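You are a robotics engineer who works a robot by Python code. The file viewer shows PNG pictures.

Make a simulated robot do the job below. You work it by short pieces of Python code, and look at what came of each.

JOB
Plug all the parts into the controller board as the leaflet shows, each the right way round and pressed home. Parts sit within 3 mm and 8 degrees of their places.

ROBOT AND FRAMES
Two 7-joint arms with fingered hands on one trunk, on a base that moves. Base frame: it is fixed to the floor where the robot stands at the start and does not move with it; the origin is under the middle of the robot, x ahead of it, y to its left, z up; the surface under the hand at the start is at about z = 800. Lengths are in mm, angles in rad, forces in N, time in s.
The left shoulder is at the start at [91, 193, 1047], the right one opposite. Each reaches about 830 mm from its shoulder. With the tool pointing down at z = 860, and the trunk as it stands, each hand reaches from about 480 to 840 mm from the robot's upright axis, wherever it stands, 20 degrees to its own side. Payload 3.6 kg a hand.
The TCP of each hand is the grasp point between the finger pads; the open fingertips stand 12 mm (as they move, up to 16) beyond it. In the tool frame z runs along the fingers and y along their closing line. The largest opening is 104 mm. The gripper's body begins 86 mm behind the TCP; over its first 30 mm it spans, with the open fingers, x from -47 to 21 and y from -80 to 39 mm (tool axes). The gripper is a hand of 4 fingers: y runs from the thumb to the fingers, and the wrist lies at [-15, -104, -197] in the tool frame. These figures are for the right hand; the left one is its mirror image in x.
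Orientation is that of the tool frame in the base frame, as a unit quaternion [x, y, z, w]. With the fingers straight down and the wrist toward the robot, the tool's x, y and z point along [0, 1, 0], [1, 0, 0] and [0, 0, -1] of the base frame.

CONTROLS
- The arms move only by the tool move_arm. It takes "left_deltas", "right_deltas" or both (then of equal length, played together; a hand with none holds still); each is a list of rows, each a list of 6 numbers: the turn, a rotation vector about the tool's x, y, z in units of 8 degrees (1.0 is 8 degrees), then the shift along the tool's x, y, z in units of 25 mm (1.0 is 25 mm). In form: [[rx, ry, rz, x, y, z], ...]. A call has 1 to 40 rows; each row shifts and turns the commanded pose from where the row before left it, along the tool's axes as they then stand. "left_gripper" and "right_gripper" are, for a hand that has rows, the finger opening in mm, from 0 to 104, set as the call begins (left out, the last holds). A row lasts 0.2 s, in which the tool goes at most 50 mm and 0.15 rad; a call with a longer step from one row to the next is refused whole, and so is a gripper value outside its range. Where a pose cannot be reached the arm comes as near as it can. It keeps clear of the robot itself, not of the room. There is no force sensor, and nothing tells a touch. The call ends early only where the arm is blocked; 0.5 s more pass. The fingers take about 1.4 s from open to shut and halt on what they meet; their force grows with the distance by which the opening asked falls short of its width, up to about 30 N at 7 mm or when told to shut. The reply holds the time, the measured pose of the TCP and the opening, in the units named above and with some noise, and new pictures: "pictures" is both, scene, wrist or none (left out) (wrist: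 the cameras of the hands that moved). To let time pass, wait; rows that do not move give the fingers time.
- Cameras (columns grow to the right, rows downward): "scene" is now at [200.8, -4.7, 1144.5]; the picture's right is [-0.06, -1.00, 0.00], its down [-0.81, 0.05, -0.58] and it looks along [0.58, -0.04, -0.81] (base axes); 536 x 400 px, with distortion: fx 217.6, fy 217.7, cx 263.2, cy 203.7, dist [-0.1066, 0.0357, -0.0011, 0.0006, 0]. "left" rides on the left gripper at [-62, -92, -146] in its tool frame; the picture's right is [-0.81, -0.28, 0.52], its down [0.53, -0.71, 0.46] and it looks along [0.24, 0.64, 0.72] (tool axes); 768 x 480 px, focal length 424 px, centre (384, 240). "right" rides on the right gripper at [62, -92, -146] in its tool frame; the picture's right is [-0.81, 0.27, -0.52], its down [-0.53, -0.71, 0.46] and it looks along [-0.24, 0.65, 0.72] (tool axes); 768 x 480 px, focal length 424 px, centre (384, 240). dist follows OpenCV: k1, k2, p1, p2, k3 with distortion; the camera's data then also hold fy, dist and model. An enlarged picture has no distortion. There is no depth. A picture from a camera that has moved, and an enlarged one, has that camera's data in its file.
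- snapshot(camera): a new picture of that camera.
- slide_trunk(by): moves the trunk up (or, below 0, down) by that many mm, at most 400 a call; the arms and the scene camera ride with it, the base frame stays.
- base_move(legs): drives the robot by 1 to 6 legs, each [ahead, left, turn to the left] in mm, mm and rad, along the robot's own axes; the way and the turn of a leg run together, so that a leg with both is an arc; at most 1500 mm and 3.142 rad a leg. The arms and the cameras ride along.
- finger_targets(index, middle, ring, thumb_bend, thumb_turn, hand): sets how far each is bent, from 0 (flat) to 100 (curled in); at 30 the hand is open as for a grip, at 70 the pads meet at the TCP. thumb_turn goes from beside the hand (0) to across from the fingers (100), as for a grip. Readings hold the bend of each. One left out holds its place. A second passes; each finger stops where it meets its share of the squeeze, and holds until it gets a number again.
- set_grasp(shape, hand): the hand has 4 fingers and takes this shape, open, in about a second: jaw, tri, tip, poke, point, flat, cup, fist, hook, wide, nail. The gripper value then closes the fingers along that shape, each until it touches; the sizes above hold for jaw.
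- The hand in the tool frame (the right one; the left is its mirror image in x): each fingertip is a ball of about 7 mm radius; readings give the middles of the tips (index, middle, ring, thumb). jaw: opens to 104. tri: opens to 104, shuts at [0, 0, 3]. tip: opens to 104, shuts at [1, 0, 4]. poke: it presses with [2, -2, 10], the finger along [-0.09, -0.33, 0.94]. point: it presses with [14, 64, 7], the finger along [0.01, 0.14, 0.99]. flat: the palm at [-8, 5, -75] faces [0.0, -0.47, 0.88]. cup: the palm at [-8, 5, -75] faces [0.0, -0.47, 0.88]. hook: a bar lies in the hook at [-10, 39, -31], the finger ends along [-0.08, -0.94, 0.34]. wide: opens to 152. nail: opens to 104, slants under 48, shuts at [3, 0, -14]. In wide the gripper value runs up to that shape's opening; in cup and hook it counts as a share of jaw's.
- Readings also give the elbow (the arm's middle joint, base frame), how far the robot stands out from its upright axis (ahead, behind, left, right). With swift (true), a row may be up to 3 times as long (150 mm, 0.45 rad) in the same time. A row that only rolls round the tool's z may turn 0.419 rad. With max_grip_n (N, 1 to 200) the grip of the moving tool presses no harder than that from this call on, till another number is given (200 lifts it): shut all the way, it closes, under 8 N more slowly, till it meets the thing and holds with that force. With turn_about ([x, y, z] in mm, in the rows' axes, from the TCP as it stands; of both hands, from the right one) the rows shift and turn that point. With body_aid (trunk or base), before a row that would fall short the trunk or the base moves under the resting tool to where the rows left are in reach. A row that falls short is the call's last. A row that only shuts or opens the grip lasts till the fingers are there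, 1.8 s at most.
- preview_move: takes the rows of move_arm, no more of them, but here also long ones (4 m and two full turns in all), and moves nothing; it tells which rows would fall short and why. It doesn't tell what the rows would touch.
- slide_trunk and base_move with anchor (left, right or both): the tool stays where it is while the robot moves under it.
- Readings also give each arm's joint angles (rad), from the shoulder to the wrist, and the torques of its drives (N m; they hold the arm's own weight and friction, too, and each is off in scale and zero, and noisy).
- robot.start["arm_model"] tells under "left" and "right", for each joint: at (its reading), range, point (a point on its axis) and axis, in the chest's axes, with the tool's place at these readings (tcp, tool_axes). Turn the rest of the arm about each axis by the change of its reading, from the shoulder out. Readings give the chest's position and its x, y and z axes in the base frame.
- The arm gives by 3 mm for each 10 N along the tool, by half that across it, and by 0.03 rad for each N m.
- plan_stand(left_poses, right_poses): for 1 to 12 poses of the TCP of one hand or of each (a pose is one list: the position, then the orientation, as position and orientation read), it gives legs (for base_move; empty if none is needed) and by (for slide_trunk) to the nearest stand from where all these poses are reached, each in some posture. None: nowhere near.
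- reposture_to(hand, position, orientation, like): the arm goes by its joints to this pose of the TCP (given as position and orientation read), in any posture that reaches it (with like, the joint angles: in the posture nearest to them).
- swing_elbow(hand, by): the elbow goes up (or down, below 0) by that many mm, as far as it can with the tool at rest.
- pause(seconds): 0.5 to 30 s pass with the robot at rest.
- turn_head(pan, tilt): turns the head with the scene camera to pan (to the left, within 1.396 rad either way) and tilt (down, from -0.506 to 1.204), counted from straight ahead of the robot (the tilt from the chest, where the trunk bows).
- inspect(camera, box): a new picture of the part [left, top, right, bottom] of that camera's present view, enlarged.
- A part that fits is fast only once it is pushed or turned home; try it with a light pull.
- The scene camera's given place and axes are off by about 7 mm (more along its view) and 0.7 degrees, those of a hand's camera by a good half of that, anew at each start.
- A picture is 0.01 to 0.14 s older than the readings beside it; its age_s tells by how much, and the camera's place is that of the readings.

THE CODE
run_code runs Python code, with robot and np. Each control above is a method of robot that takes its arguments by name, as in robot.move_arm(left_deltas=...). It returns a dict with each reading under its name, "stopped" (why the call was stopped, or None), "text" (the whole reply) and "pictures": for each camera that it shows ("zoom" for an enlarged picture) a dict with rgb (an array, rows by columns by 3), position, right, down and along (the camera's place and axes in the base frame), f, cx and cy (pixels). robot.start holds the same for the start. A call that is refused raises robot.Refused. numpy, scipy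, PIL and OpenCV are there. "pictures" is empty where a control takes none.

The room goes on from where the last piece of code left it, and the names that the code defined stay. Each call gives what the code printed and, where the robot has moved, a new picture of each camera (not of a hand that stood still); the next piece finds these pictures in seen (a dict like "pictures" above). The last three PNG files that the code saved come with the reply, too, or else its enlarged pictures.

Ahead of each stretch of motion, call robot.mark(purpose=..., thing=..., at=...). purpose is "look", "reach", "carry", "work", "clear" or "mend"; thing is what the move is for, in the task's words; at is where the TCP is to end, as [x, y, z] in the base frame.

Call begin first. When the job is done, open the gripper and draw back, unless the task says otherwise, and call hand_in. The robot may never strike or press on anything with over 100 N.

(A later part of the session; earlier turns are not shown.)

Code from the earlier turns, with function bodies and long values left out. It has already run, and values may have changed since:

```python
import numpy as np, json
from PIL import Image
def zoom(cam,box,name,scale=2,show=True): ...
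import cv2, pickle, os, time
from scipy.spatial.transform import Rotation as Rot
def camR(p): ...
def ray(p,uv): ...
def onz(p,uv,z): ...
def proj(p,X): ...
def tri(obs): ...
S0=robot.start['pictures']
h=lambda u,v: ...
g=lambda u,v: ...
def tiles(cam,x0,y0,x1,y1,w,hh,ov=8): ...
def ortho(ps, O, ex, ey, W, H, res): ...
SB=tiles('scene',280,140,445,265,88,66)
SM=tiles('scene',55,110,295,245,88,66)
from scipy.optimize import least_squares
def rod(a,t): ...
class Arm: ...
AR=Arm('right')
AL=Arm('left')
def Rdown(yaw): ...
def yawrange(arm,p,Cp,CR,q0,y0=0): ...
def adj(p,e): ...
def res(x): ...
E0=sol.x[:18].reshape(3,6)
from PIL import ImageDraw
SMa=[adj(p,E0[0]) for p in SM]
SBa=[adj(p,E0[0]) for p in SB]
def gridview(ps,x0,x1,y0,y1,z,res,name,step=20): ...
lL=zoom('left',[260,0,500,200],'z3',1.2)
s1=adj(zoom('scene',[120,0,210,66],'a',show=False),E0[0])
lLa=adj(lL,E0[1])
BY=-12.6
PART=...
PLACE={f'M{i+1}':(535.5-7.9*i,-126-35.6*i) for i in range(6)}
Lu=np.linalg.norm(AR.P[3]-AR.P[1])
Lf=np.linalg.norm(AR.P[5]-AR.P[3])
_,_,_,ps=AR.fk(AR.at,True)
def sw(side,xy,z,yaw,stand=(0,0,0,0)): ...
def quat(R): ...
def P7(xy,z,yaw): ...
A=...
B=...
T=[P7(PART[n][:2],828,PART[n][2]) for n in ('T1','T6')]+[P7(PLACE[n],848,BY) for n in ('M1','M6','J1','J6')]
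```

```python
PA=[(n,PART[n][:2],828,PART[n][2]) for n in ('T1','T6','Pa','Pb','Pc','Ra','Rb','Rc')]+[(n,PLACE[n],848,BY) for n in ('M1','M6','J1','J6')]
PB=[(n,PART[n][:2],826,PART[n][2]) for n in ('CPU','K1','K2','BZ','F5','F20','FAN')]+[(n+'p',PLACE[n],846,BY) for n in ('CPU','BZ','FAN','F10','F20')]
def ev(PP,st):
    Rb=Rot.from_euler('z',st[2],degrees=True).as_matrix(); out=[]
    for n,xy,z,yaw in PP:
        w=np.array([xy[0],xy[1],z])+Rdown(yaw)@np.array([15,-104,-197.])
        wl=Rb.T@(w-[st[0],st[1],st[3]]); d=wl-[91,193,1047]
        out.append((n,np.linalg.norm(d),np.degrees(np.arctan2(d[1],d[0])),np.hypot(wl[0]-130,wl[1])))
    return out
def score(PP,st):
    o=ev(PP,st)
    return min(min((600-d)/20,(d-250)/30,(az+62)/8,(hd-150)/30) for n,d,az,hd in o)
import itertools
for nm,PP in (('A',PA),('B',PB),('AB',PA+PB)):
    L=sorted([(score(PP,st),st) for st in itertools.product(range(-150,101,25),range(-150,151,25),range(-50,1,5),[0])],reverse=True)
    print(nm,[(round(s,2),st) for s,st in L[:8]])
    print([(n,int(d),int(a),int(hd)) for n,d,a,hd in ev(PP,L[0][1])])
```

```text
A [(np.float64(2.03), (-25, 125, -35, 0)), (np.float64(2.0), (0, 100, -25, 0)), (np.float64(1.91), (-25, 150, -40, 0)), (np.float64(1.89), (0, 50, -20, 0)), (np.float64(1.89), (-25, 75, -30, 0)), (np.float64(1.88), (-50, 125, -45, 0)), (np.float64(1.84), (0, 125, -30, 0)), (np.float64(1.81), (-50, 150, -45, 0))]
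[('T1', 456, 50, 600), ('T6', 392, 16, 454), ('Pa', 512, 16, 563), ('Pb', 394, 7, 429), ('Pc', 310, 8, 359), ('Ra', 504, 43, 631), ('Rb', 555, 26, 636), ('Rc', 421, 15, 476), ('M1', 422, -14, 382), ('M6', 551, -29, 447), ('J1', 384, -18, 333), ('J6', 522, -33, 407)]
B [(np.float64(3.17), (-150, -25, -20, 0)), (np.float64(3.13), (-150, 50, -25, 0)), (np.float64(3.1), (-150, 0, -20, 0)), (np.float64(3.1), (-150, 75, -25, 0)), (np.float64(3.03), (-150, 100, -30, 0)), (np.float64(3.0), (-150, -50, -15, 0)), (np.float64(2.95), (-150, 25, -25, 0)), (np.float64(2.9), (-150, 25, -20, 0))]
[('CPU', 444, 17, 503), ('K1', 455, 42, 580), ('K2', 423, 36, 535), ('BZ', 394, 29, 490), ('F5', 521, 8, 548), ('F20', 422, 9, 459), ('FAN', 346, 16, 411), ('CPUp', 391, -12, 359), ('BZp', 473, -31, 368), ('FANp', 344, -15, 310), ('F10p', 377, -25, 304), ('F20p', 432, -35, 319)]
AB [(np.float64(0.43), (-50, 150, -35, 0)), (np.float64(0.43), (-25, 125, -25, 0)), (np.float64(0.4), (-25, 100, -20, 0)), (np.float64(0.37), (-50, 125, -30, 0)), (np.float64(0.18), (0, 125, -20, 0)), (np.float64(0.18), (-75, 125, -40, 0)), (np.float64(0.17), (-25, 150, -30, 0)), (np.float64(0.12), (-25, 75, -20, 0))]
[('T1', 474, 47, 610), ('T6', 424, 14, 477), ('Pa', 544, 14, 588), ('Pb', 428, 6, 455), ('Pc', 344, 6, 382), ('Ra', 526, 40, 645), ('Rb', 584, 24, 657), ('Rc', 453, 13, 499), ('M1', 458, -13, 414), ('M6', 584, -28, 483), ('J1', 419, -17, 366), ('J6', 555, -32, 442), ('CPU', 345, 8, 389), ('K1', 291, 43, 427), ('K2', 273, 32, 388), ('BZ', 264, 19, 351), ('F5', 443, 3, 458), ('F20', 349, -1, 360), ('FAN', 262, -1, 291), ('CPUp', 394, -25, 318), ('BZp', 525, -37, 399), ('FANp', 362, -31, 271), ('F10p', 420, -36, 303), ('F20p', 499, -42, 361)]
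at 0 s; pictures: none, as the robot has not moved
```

```python
th=np.radians(-27); V=np.array([[np.sin(th),-(1-np.cos(th))],[1-np.cos(th),np.sin(th)]])/th
v=np.linalg.solve(V,[-15,65]); print(v)
robot.mark(purpose='reach',thing='first green terminal block',at=[695,315,890])
r=robot.base_move(legs=[[float(v[0]),float(v[1]),float(th)]]); print(r['text'])
r=robot.set_grasp(shape='tip',hand='left'); print(r['text'])
LAST=r
```

```text
[-30.04  60.26]
time_s: 1.9
left_position: [512.7, 109.4, 1044.6]
left_orientation: [0.854, 0.521, 0.001, 0.0]
left_gripper_width: 103.6
left_shape: jaw
left_bend: [30.0, 30.0, 30.0, 30.0, 97.0]
left_fingertips: [[-6.0, 58.0, 3.3], [10.4, 58.3, 4.1], [27.8, 60.4, -0.4], [0.0, -59.0, 2.0]]
left_joint angles: [1.874, 1.08, -0.389, 2.157, 1.368, -2.011, 0.78]
left_joint torques: [8.6, 4.09, 3.97, -1.99, -0.76, 0.47, 0.15]
left_elbow: [416.1, 359.6, 1025.1]
right_position: [341.8, -356.9, 1105.0]
right_orientation: [0.854, 0.521, -0.001, 0.0]
right_gripper_width: 103.7
right_shape: jaw
right_bend: [30.0, 30.0, 30.0, 30.0, 97.0]
right_fingertips: [[5.8, 57.8, 3.1], [-11.1, 58.6, 3.4], [-27.8, 58.9, -0.4], [-0.4, -58.7, 1.8]]
right_joint angles: [2.304, 0.812, -0.798, 1.859, -1.838, 2.007, -2.297]
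right_joint torques: [12.37, -1.45, 4.97, -1.32, -0.4, -0.46, 0.09]
right_elbow: [81.7, -442.9, 1094.0]
trunk travel left (down, up): [-275.0, 261.0]
robot x, y, heading: [-16.2, 61.3, -0.474]
stands out: [586.0, 288.0, 541.0, 484.0]
chest position: [50.6, 29.6, 1057.9]
chest axes: [[0.7243, -0.3714, -0.5809], [0.4565, 0.8897, 0.0005], [0.5166, -0.2655, 0.814]]
head pan, tilt: [-0.061, 0.953]
time_s: 2.8
left_position: [512.5, 110.1, 1044.6]
left_orientation: [0.854, 0.521, 0.001, 0.0]
left_gripper_width: 97.5
left_shape: tip
left_bend: [31.0, 90.0, 93.0, 30.0, 97.0]
left_fingertips: [[-0.8, 58.2, 1.4], [9.0, -2.3, -42.0], [24.8, -6.8, -52.0], [0.0, -59.0, 2.0]]
left_joint angles: [1.873, 1.08, -0.389, 2.157, 1.368, -2.011, 0.78]
left_joint torques: [9.21, 3.29, 3.92, -2.19, -0.75, 0.46, 0.11]
left_elbow: [417.2, 361.8, 1027.3]
right_position: [342.4, -356.6, 1105.8]
right_orientation: [0.854, 0.521, -0.001, 0.0]
right_gripper_width: 103.7
right_shape: jaw
right_bend: [30.0, 30.0, 30.0, 30.0, 97.0]
right_fingertips: [[5.8, 57.8, 3.1], [-11.1, 58.6, 3.4], [-27.8, 58.9, -0.4], [-0.4, -58.7, 1.8]]
right_joint angles: [2.304, 0.812, -0.798, 1.859, -1.838, 2.007, -2.297]
right_joint torques: [11.56, -0.3, 5.08, -1.41, -0.4, -0.47, 0.11]
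right_elbow: [80.8, -440.8, 1093.8]
trunk travel left (down, up): [-275.0, 261.0]
robot x, y, heading: [-16.2, 61.6, -0.474]
stands out: [585.0, 288.0, 541.0, 483.0]
chest position: [49.8, 29.7, 1059.1]
chest axes: [[0.7243, -0.372, -0.5806], [0.4569, 0.8895, 0.0], [0.5164, -0.2652, 0.8142]]
head pan, tilt: [-0.061, 0.953]
at 3 s; pictures: scene, right, left
```

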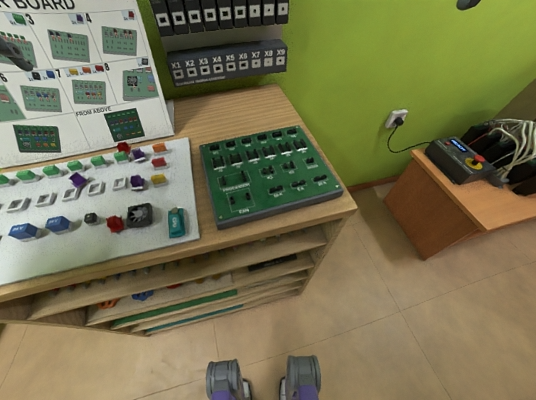

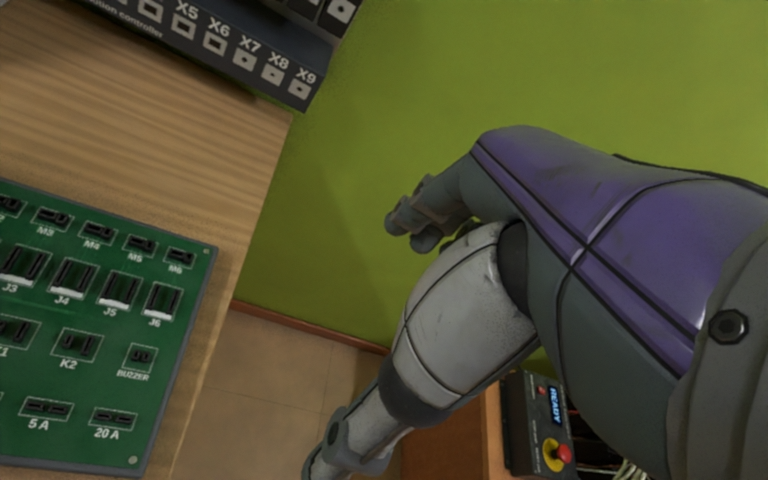

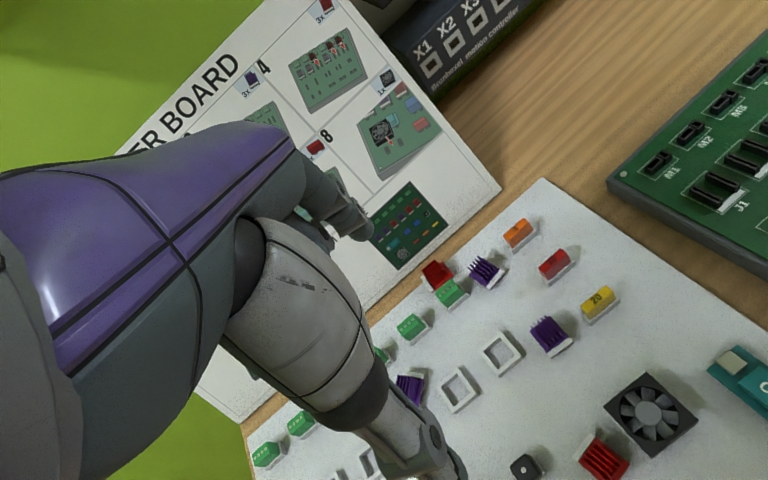

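```python
def toolRp(r,side): return Rot.from_quat(r[side+'_orientation']).as_matrix(),np.array(r[side+'_position'],float)
for rr,pp in ((robot.start,S0),(LAST,seen)):
    for side in ('left','right'):
        R,t=toolRp(rr,side); p=pp[side]; print(side,R.T@(p['position']-t),np.round(R.T@camR(p),4).T.tolist(),p['position'])
print(seen['scene']['position'],seen['scene']['along'])
S1=dict(seen)
l1a=zoom('left',[240,400,368,480],'z1',1)
l1b=zoom('left',[385,250,545,350],'z2',1)
l1c=zoom('left',[600,50,768,220],'z3',1.5)
```

```text
left [ -62.2  -93.8 -145.6] [[-0.8104, -0.2753, 0.5171], [0.5332, -0.7124, 0.4563], [0.2428, 0.6455, 0.7241]] [ 354.3  220.8 1190. ]
right [  62.84  -93.72 -145.68] [[-0.8097, 0.2728, -0.5196], [-0.5329, -0.7126, 0.4562], [-0.2459, 0.6463, 0.7224]] [ 415.4 -147.7 1252.3]
left [ -61.7   -93.37 -146.2 ] [[-0.8114, -0.2743, 0.5161], [0.5315, -0.7138, 0.4561], [0.2433, 0.6444, 0.725]] [ 401.    97.8 1190.6]
right [  60.93  -93.04 -145.11] [[-0.8103, 0.2752, -0.5174], [-0.534, -0.7103, 0.4585], [-0.2414, 0.6478, 0.7225]] [ 287.8 -259.7 1250.9]
[ 161.2  -32.6 1144.5] [ 0.5  -0.3  -0.81]
at 5 s; pictures: z1.png, z2.png, z3.png
```

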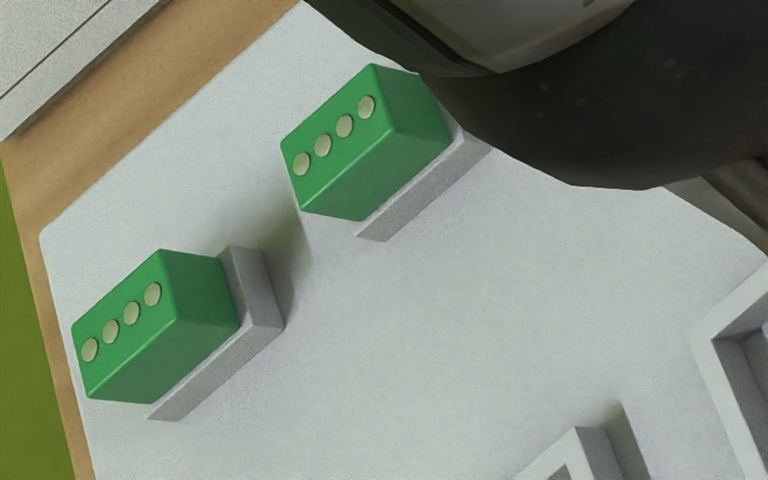

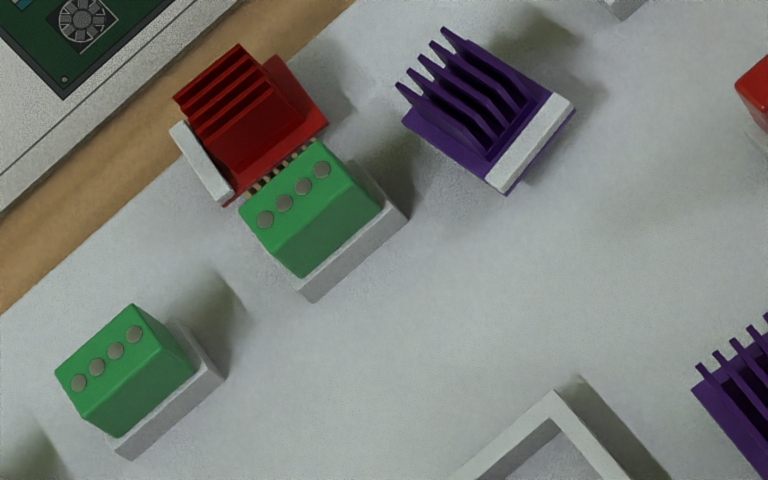

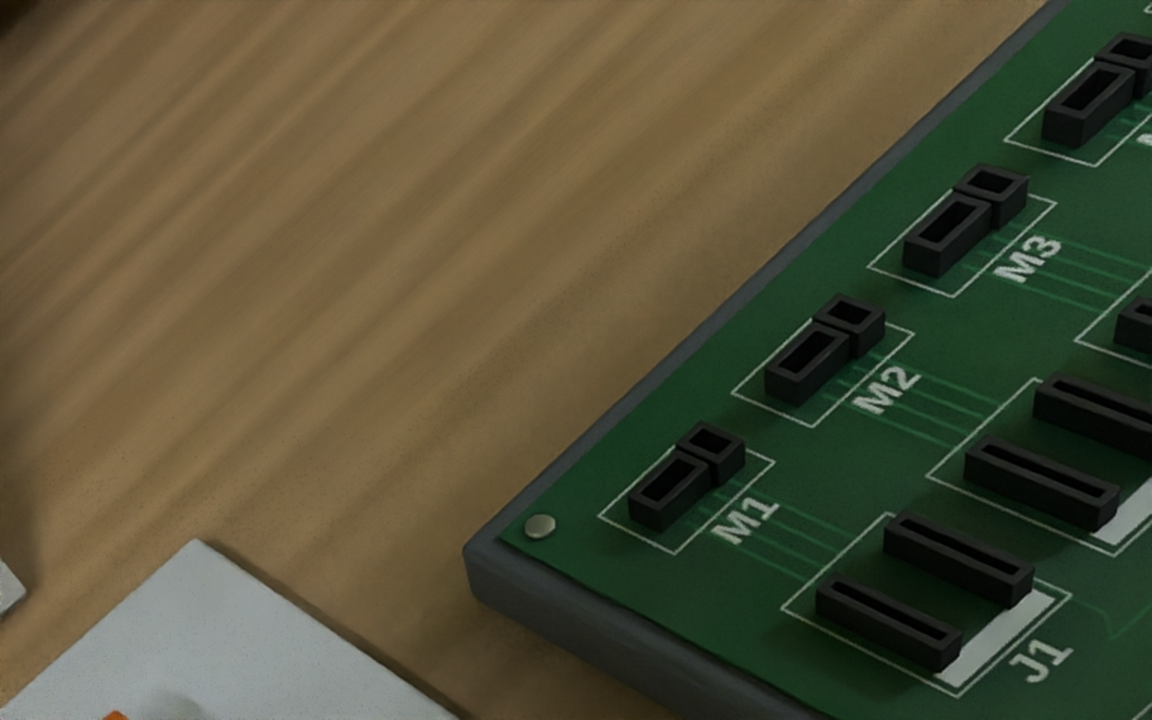

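```python
for p in (S1['left'],l1a,l1b,l1c,robot.snapshot(camera='left')['pictures']['left']): print(p['position'],np.round(camR(p),4).T.tolist(),p['f'],p['cx'],p['cy'],p['age_s'])
print(np.round(camR(S0['left']),4).T.tolist())
r=robot.preview_move(left_deltas=[[0,0,0,0,0,1]]); print(r)
print(os.listdir('.')[:80])
```

```text
[ 401.    97.8 1190.6] [[-0.6143, -0.5954, -0.5178], [-0.3908, 0.7996, -0.456], [0.6856, -0.0777, -0.7239]] 423.8 384.0 240.0 0.047
[ 401.    97.8 1190.6] [[-0.6145, -0.5953, -0.5177], [-0.3906, 0.7997, -0.456], [0.6855, -0.078, -0.7239]] 2542.7 864.0 -960.0 0.041
[ 401.    97.8 1190.6] [[-0.6144, -0.5953, -0.5177], [-0.3906, 0.7997, -0.456], [0.6855, -0.078, -0.7239]] 2034.1 -4.8 -48.0 0.024
[ 401.    97.8 1190.6] [[-0.6144, -0.5953, -0.5177], [-0.3906, 0.7997, -0.456], [0.6855, -0.078, -0.7239]] 1196.6 -316.2 536.5 0.033
[ 401.    97.8 1190.6] [[-0.6145, -0.5953, -0.5177], [-0.3906, 0.7997, -0.456], [0.6855, -0.078, -0.7239]] 423.8 384.0 240.0 0.027
[[-0.2753, -0.8104, -0.5171], [-0.7124, 0.5332, -0.4563], [0.6455, 0.2428, -0.7241]]
{'stopped': None, 'text': 'every row is in reach\nleft fingertips at the last pose, as now bent (base frame): [[564.0, 84.0, 1018.0], [513.0, 120.0, 1067.0], [517.0, 136.0, 1075.0], [459.0, 138.0, 1018.0]]', 'every row is in reach': '', 'left fingertips at the last pose, as now bent (base frame)': [[564.0, 84.0, 1018.0], [513.0, 120.0, 1067.0], [517.0, 136.0, 1075.0], [459.0, 138.0, 1018.0]], 'pictures': {}}
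['now.json', '.link', '.new', '.mark', '.shown', 'z3.png', 'z1.png', 'printed.txt', 'pics', 'z2.png']
at 7 s; pictures: scene
```

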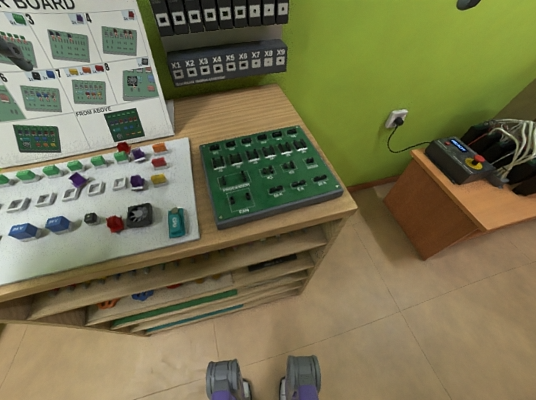

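```python
MOUNT={}
for side in ('left','right'):
    Rs=[];ts=[]
    for rr,pp in ((robot.start,S0),(LAST,S1)):
        R,t=toolRp(rr,side); p=pp[side]; Rs.append(R.T@camR(p)); ts.append(R.T@(p['position']-t))
    MOUNT[side]=(Rot.from_matrix(np.array(Rs)).mean().as_matrix(),np.mean(ts,0))
def tool_of(p,side):
    Rm,tm=MOUNT[side]; R=camR(p)@Rm.T; return np.array(p['position'])-R@tm,R
Cp=np.array(LAST['chest position']); CR=np.array(LAST['chest axes']).T; U,_,Vt=np.linalg.svd(CR); CR=U@Vt
bu=np.array([np.sin(np.radians(BY)),-np.cos(np.radians(BY)),0]); bv=np.array([np.cos(np.radians(BY)),np.sin(np.radians(BY)),0])
tg=np.array([[*PLACE[n],z] for n in ('M1','M6','J1','J6','CPU','BZ') for z in (830,865)])
hp=np.array([[x,y,z] for x in (-47,24) for y,z in ((-20,11),(20,11),(55,-40),(-60,-50),(-80,-116),(39,-116))]+[[-15,-104,-197],[80,-92,-146]],float)
free=np.array([(15,15),(440,15),(440,120),(350,220),(330,330),(330,465),(15,465)],np.float32)
p0,R0=tool_of(S1['right'],'right')
def obs_cost(x,verb=False):
    R=Rot.from_rotvec(x[3:]).as_matrix()@R0; t=x[:3]; Rm,tm=MOUNT['right']; C=t+R@tm; Rc=R@Rm
    p=dict(position=C,right=Rc[:,0],down=Rc[:,1],along=Rc[:,2],f=424,cx=384,cy=240)
    uv=proj(p,tg); ins=np.array([cv2.pointPolygonTest(free,(float(a),float(b)),True) for a,b in uv])
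    H=hp@R.T+t; rel=H-np.array([*PLACE['M1'],0]); uu=rel@bu; vv=rel@bv
    clear=np.maximum(uu-183-115,-vv-50-190) # right of or in front of the left hand's workspace
    tab=np.maximum(np.maximum(uu-225-30,-vv-215-30),H[:,2]-870)
    d=np.array([*PLACE['J4'],838])-C; el=np.degrees(np.arctan2(-d[2],np.hypot(d[0],d[1]))); az=np.degrees(np.arctan2(d[1],d[0]))
    w=t+R@np.array([-15,-104,-197.]); sh=Cp+CR@np.array([20,-192.6,0]); swd=np.linalg.norm(w-sh)
    r=np.r_[np.minimum(ins,0)/3,np.minimum(clear,0)/2,np.minimum(tab,0)/2,(el-21)/2,(az-58)/5,np.linalg.norm(d)/60,x[3:]*2,max(0,swd-540)/5]
    if verb: print('C',C,'el,az',el,az,'dist',np.linalg.norm(d),'sw',swd,'clear',clear.min(),tab.min(),'\n',uv.astype(int).tolist()); return t,R
    return r
best=min((least_squares(obs_cost,np.r_[300,-450,900,np.random.randn(3)*0.4+[0,0,1.2]],x_scale=[50,50,50,.3,.3,.3]) for i in range(8)),key=lambda s:s.cost)
tO,RO=obs_cost(best.x,True); print(best.cost,tO,'\n',RO.T,np.degrees(np.linalg.norm(best.x[3:])))
q=np.array(LAST['right_joint angles'])
for s in np.linspace(0,1,11)[1:]:
    q,e,ps=AR.ik(CR.T@(p0+(tO-p0)*s-Cp),CR.T@Rot.from_rotvec(best.x[3:]*s).as_matrix()@R0,q,m=0.0); print(round(s,1),q,round(e,1))
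```

```text
C [ 287.6  -480.96  958.22] el,az 21.03069765554575 55.81233322110587 dist 335.00355594291494 sw 540.3371591728476 clear -0.3836041099238514 42.61639589007615 
 [[168, 58], [162, 14], [292, 140], [294, 88], [106, 62], [96, 15], [224, 156], [221, 99], [32, 77], [14, 23], [128, 179], [114, 114]]
17.555599271543784 [ 404.99 -435.1   824.79] 
 [[-0.36  0.83  0.43]
 [ 0.93  0.29  0.22]
 [ 0.06  0.48 -0.87]] 55.08612677051088
0.1 [ 2.19  0.88 -0.76  1.88 -1.82  1.88 -2.37] 0.0
0.2 [ 2.08  0.94 -0.73  1.89 -1.79  1.74 -2.46] 0.0
0.3 [ 1.96  0.99 -0.7   1.88 -1.75  1.61 -2.57] 0.0
0.4 [ 1.85  1.02 -0.67  1.85 -1.7   1.49 -2.69] 0.0
0.5 [ 1.75  1.04 -0.65  1.79 -1.63  1.38 -2.84] 0.1
0.6 [ 1.67  1.04 -0.64  1.71 -1.56  1.31 -3.  ] 0.2
0.7 [ 1.63  1.12 -0.74  1.72 -1.49  1.15 -3.  ] 40.7
0.8 [ 1.55  1.13 -0.74  1.73 -1.48  1.08 -3.  ] 76.7
0.9 [ 1.48  1.15 -0.74  1.72 -1.48  1.   -3.  ] 114.4
1.0 [ 1.4   1.16 -0.74  1.71 -1.49  0.93 -3.  ] 155.2
at 7 s; pictures: none, as the robot has not moved
```

```python
q0=np.array(LAST['right_joint angles'])
def qx(q):
    p,R=AR.fk(q); return np.r_[Cp+CR@p,Rot.from_matrix(CR@R@R0.T).as_rotvec()]
def oc(q):
    _,_,_,ps=AR.fk(q,True); el=Cp+CR@ps[3]
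    return np.r_[obs_cost(qx(q)),(q-q0)*0.7]
res_=[]
for i in range(10):
    s=least_squares(oc,np.clip(q0+np.random.randn(7)*0.4,AR.rng[:,0]+0.21,AR.rng[:,1]-0.21),bounds=(AR.rng[:,0]+0.2,AR.rng[:,1]-0.2)); res_.append(s)
res_.sort(key=lambda s:s.cost)
for s in res_[:3]:
    tO,RO=obs_cost(qx(s.x),True); print(s.cost,s.x,tO,'\n',RO.T,np.degrees(np.linalg.norm(qx(s.x)[3:])))
qO=res_[0].x; tO,RO=obs_cost(qx(qO),True)
```

```text
C [ 294.15 -503.37  965.6 ] el,az 21.255102072885347 58.960461537934414 dist 351.9914881846687 sw 522.9793274986173 clear -0.23206204311452439 42.767937956885476 
 [[104, 228], [62, 210], [229, 179], [183, 150], [83, 278], [37, 264], [210, 243], [158, 219], [67, 340], [14, 328], [185, 327], [125, 310]]
20.457042633938933 [ 1.24  0.73 -0.16  1.24 -1.45  1.55 -2.8 ] [ 363.38 -413.73  821.17] 
 [[ 0.39  0.37  0.84]
 [ 0.92 -0.2  -0.33]
 [ 0.05  0.91 -0.42]] 65.15890096042247
C [ 297.55 -505.47  966.55] el,az 21.394113268242425 59.657824102198916 dist 352.3975013760678 sw 530.2876049136687 clear -0.41635924169474947 42.58364075830525 
 [[96, 161], [52, 142], [222, 114], [173, 83], [79, 212], [31, 196], [204, 181], [150, 156], [67, 272], [14, 260], [183, 264], [122, 247]]
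20.52599674804835 [ 1.28  0.63 -0.03  1.19 -1.64  1.81 -2.8 ] [ 340.73 -411.11  815.15] 
 [[ 0.44  0.42  0.79]
 [ 0.89 -0.12 -0.44]
 [-0.09  0.9  -0.42]] 65.03400881674706
C [ 311.14 -513.    968.15] el,az 21.63621025038456 62.37069457158046 dist 352.9844694358119 sw 497.9623030705228 clear -0.38869858550384606 42.611301414496154 
 [[66, 330], [14, 339], [155, 228], [94, 228], [79, 385], [26, 399], [177, 298], [115, 307], [103, 444], [49, 465], [204, 382], [141, 403]]
22.309038301358928 [ 1.65  1.16 -1.16  1.39 -0.91  1.12 -2.35] [ 350.51 -409.15  822.02] 
 [[ 0.76  0.03  0.65]
 [ 0.62 -0.34 -0.71]
 [ 0.2   0.94 -0.27]] 79.99107155971895
C [ 294.15 -503.37  965.6 ] el,az 21.255102072885347 58.960461537934414 dist 351.9914881846687 sw 522.9793274986173 clear -0.23206204311452439 42.767937956885476 
 [[104, 228], [62, 210], [229, 179], [183, 150], [83, 278], [37, 264], [210, 243], [158, 219], [67, 340], [14, 328], [185, 327], [125, 310]]
at 7 s; pictures: none, as the robot has not moved
```

```python
from scipy.spatial.transform import Slerp
def dense(wps,blend=30):
    # wps: list of (pos,R); rounded corners; rotation interpolated by segment
    P=[np.array(w[0],float) for w in wps]; n=len(P)
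    pts=[P[0]]; ss=[0.]
    for i in range(1,n):
        a=P[i]-P[i-1]; la=np.linalg.norm(a)
        if i<n-1:
            b=P[i+1]-P[i]; lb=np.linalg.norm(b); bl=wps[i][2] if len(wps[i])>2 else blend
            fa=min(bl/max(la,1e-6),0.5 if i>1 else 1.0); fb=min(bl/max(lb,1e-6),0.5 if i<n-2 else 1.0)
            A=P[i]-a*fa; B=P[i]+b*fb; s0=ss[-1]; p0=pts[-1]
            for t in np.linspace(0,1,30)[1:]: pts.append(p0+(A-p0)*t); ss.append(s0+(i-fa-s0)*t)
            for t in np.linspace(0,1,30)[1:]: pts.append((1-t)**2*A+2*t*(1-t)*P[i]+t*t*B); ss.append((1-t)**2*(i-fa)+2*t*(1-t)*i+t*t*(i+fb))
        else:
            s0=ss[-1]; p0=pts[-1]
            for t in np.linspace(0,1,30)[1:]: pts.append(p0+(P[i]-p0)*t); ss.append(s0+(i-s0)*t)
    ss=np.clip(ss,0,n-1); return np.array(pts),Slerp(np.arange(n),Rot.from_matrix([w[1] for w in wps]))(ss)
def plan(wps,v=42,w=0.14,blend=30,ramp=2.0,nmin=1):
    pts,Rs=dense(wps,blend)
    c=np.r_[0,np.cumsum(np.maximum(np.linalg.norm(np.diff(pts,axis=0),axis=1)/v,(Rs[1:]*Rs[:-1].inv()).magnitude()/w)+1e-9)]
    L=c[-1]; ra=min(ramp,np.sqrt(L*ramp)); N=max(nmin,int(np.ceil(L*ramp/ra+ra if ra<ramp else L+ramp)))
    ra=min(ramp,N/2); t=np.arange(N+1.); vv=L/(N-ra)
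    s=np.where(t<ra,vv*t*t/2/ra,np.where(t>N-ra,L-vv*(N-t)**2/2/ra,vv*(t-ra/2))); s=np.clip(s,0,L)
    P=np.stack([np.interp(s,c,pts[:,k]) for k in range(3)],1); R=Slerp(c,Rs)(s).as_matrix()
    return P,R
def rows_of(P,R):
    return [np.r_[np.degrees(Rot.from_matrix(R[i].T@R[i+1]).as_rotvec())/8,R[i].T@(P[i+1]-P[i])/25].round(6).tolist() for i in range(len(P)-1)]
CUR={s:tool_of(S1[s],s) for s in ('left','right')}
wpsR=[CUR['right'],(np.array([340,-440,960.]),Slerp([0,1],Rot.from_matrix([CUR['right'][1],RO]))(0.6).as_matrix(),80),(tO,RO)]
rowsR=rows_of(*plan(wpsR)); print(len(rowsR),robot.preview_move(right_deltas=rowsR)['text'])
Rg=Rdown(-14.9)
wpsL=[CUR['left'],(np.array([680,305,940.]),Rg,60),(np.array([695,315,880.]),Rg)]
rowsL=rows_of(*plan(wpsL)); print(len(rowsL),robot.preview_move(left_deltas=rowsL)['text'])
```

```text
11 every row is in reach
right fingertips at the last pose, as now bent (base frame): [[419.0, -420.0, 806.0], [413.0, -426.0, 791.0], [406.0, -436.0, 778.0], [309.0, -399.0, 840.0]]
10 every row is in reach
left fingertips at the last pose, as now bent (base frame): [[750.0, 300.0, 878.0], [693.0, 325.0, 927.0], [694.0, 341.0, 935.0], [636.0, 330.0, 878.0]]
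at 9 s; pictures: scene
```

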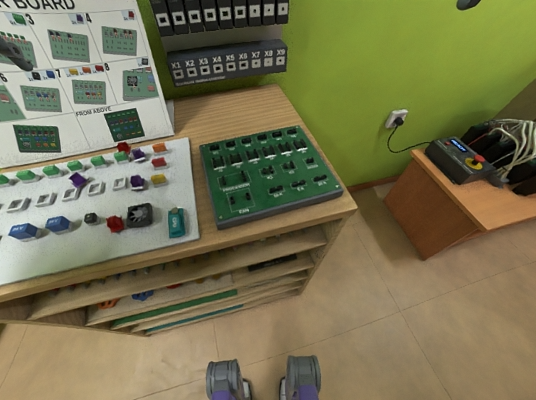

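```python
RB1=tiles('right',0,170,225,480,225,160); SB1=tiles('scene',195,120,350,232,88,66)
LOG=[]
def note_pose(r):
    for s in ('left','right'):
        if s in r['pictures']:
            CUR[s]=tool_of(r['pictures'][s],s); R,t=toolRp(r,s); LOG.append((s,R,t,r['pictures'][s],r[s+'_joint angles']))
robot.mark(purpose='reach',thing='first green terminal block',at=[695,315,880])
N=max(len(rowsL),len(rowsR)); rowsL=rows_of(*plan(wpsL,nmin=N)); rowsR=rows_of(*plan(wpsR,nmin=N))
r=robot.move_arm(left_deltas=rowsL,right_deltas=rowsR,left_gripper=28,pictures='wrist'); print(r['text']); note_pose(r); LAST=r
print(CUR['left'][0],np.degrees(Rot.from_matrix(CUR['left'][1]@Rg.T).as_rotvec()),CUR['right'][0],tO)
```

```text
time_s: 14.4
left_position: [693.8, 314.3, 880.1]
left_orientation: [0.793, 0.609, -0.001, 0.0]
left_gripper_width: 25.4
left_shape: tip
left_bend: [59.0, 93.0, 95.0, 60.0, 100.0]
left_fingertips: [[-0.1, 20.2, 4.0], [8.9, -3.9, -47.2], [25.2, -7.3, -54.5], [-0.5, -21.9, 3.3]]
left_joint angles: [1.384, 1.545, -0.642, 1.527, 1.421, -1.056, 0.211]
left_joint torques: [6.5, 14.4, 7.18, -0.23, -0.38, 0.62, 0.19]
left_elbow: [329.4, 452.8, 1042.3]
right_position: [363.8, -413.5, 822.8]
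right_orientation: [0.709, 0.454, 0.317, -0.436]
right_gripper_width: 103.7
right_shape: jaw
right_bend: [30.0, 30.0, 30.0, 30.0, 97.0]
right_fingertips: [[5.8, 57.8, 3.1], [-11.1, 58.6, 3.4], [-27.8, 58.9, -0.4], [-0.4, -58.7, 1.8]]
right_joint angles: [1.358, 0.951, -0.592, 1.255, -1.112, 1.307, -2.862]
right_joint torques: [12.18, 8.22, 6.14, 2.84, 0.7, -0.23, 0.03]
right_elbow: [-5.2, -433.0, 918.2]
left joints allow a turn about the tool's z of: [1.222, -2.443]
right joints allow a turn about the tool's z of: [1.745, -0.175]
trunk travel left (down, up): [-275.0, 261.0]
robot x, y, heading: [-16.2, 61.6, -0.474]
stands out: [639.0, 288.0, 606.0, 538.0]
chest position: [51.1, 28.8, 1058.0]
chest axes: [[0.7238, -0.3718, -0.5813], [0.4569, 0.8895, 0.0], [0.5171, -0.2656, 0.8137]]
head pan, tilt: [-0.061, 0.953]
[694.58 314.59 882.16] [-0.06  0.05 -0.08] [ 363.71 -415.28  820.18] [ 363.38 -413.73  821.17]
at 14 s; pictures: scene, right, left, 075_zoom.png, 076_zoom.png, 077_zoom.png
```

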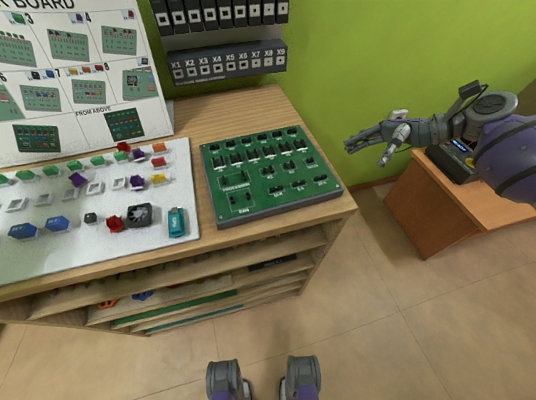

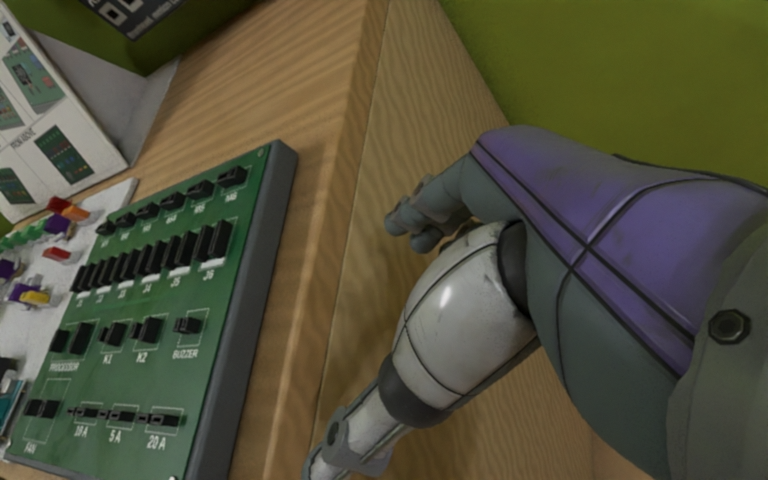

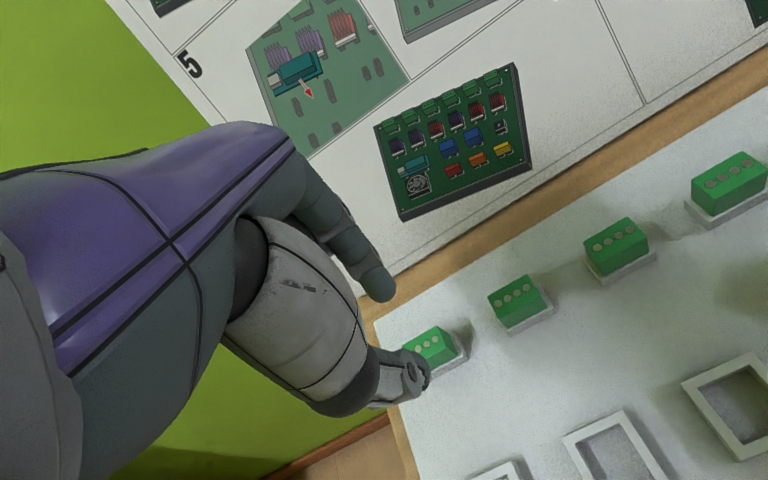

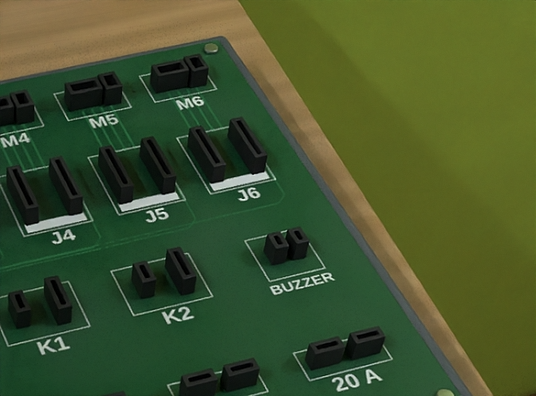

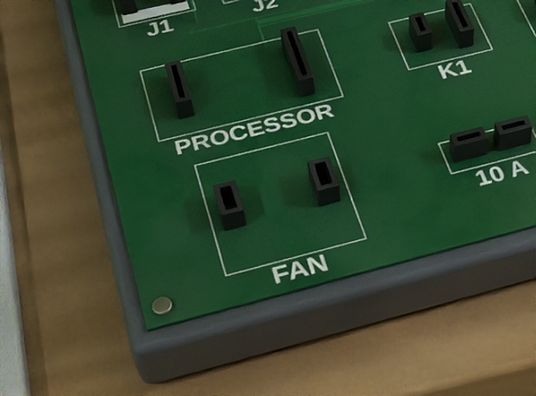

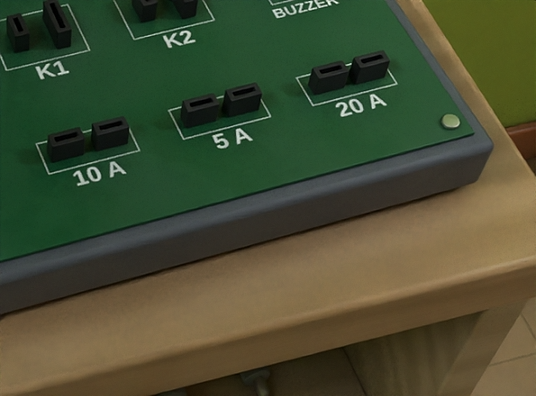

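```python
l2a=zoom('left',[370,300,498,380],'z1',1.5)
l2b=zoom('left',[470,200,670,345],'z2',1)
l2c=zoom('left',[640,130,768,240],'z3',1)
for p in (r['pictures']['left'],seen['left'],l2a): print(p['position'],np.round(camR(p),4).T.tolist(),p['age_s'])
for s,R,t,p,q in LOG: print(s,R.T@(p['position']-t),np.round(R.T@camR(p),4).T.tolist())
for rr in (robot.start,LAST):
    cp=np.array(rr['chest position']); cr=np.array(rr['chest axes']).T
    for s,arm in (('left',AL),('right',AR)):
        p,R=arm.fk(np.array(rr[s+'_joint angles'])); print(s,cp+cr@p,rr[s+'_position'])
```

```text
[ 588.3  279.1 1028.2] [[-0.4756, -0.7129, -0.5154], [-0.5517, 0.6981, -0.4565], [0.6852, 0.0672, -0.7253]] 0.033
[ 588.3  279.1 1028.2] [[-0.4756, -0.7129, -0.5154], [-0.5517, 0.6981, -0.4565], [0.6852, 0.0672, -0.7253]] 0.033
[ 588.3  279.1 1028.2] [[-0.4756, -0.7129, -0.5154], [-0.5517, 0.6981, -0.4565], [0.6852, 0.0672, -0.7253]] 0.033
left [ -61.47  -93.02 -147.89] [[-0.8106, -0.2749, 0.517], [0.5328, -0.7126, 0.4565], [0.2429, 0.6455, 0.7241]]
right [  59.21  -92.27 -145.78] [[-0.8085, 0.2749, -0.5204], [-0.5353, -0.711, 0.456], [-0.2446, 0.6472, 0.722]]
left [ 447.81  282.6  1044.67] [448.1, 283.0, 1044.4]
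right [ 509.21 -210.7  1106.1 ] [509.0, -210.2, 1106.4]
left [694.36 315.02 880.98] [693.8, 314.3, 880.1]
right [ 363.78 -413.52  822.7 ] [363.8, -413.5, 822.8]
at 14 s; pictures: z1.png, z2.png, z3.png
```

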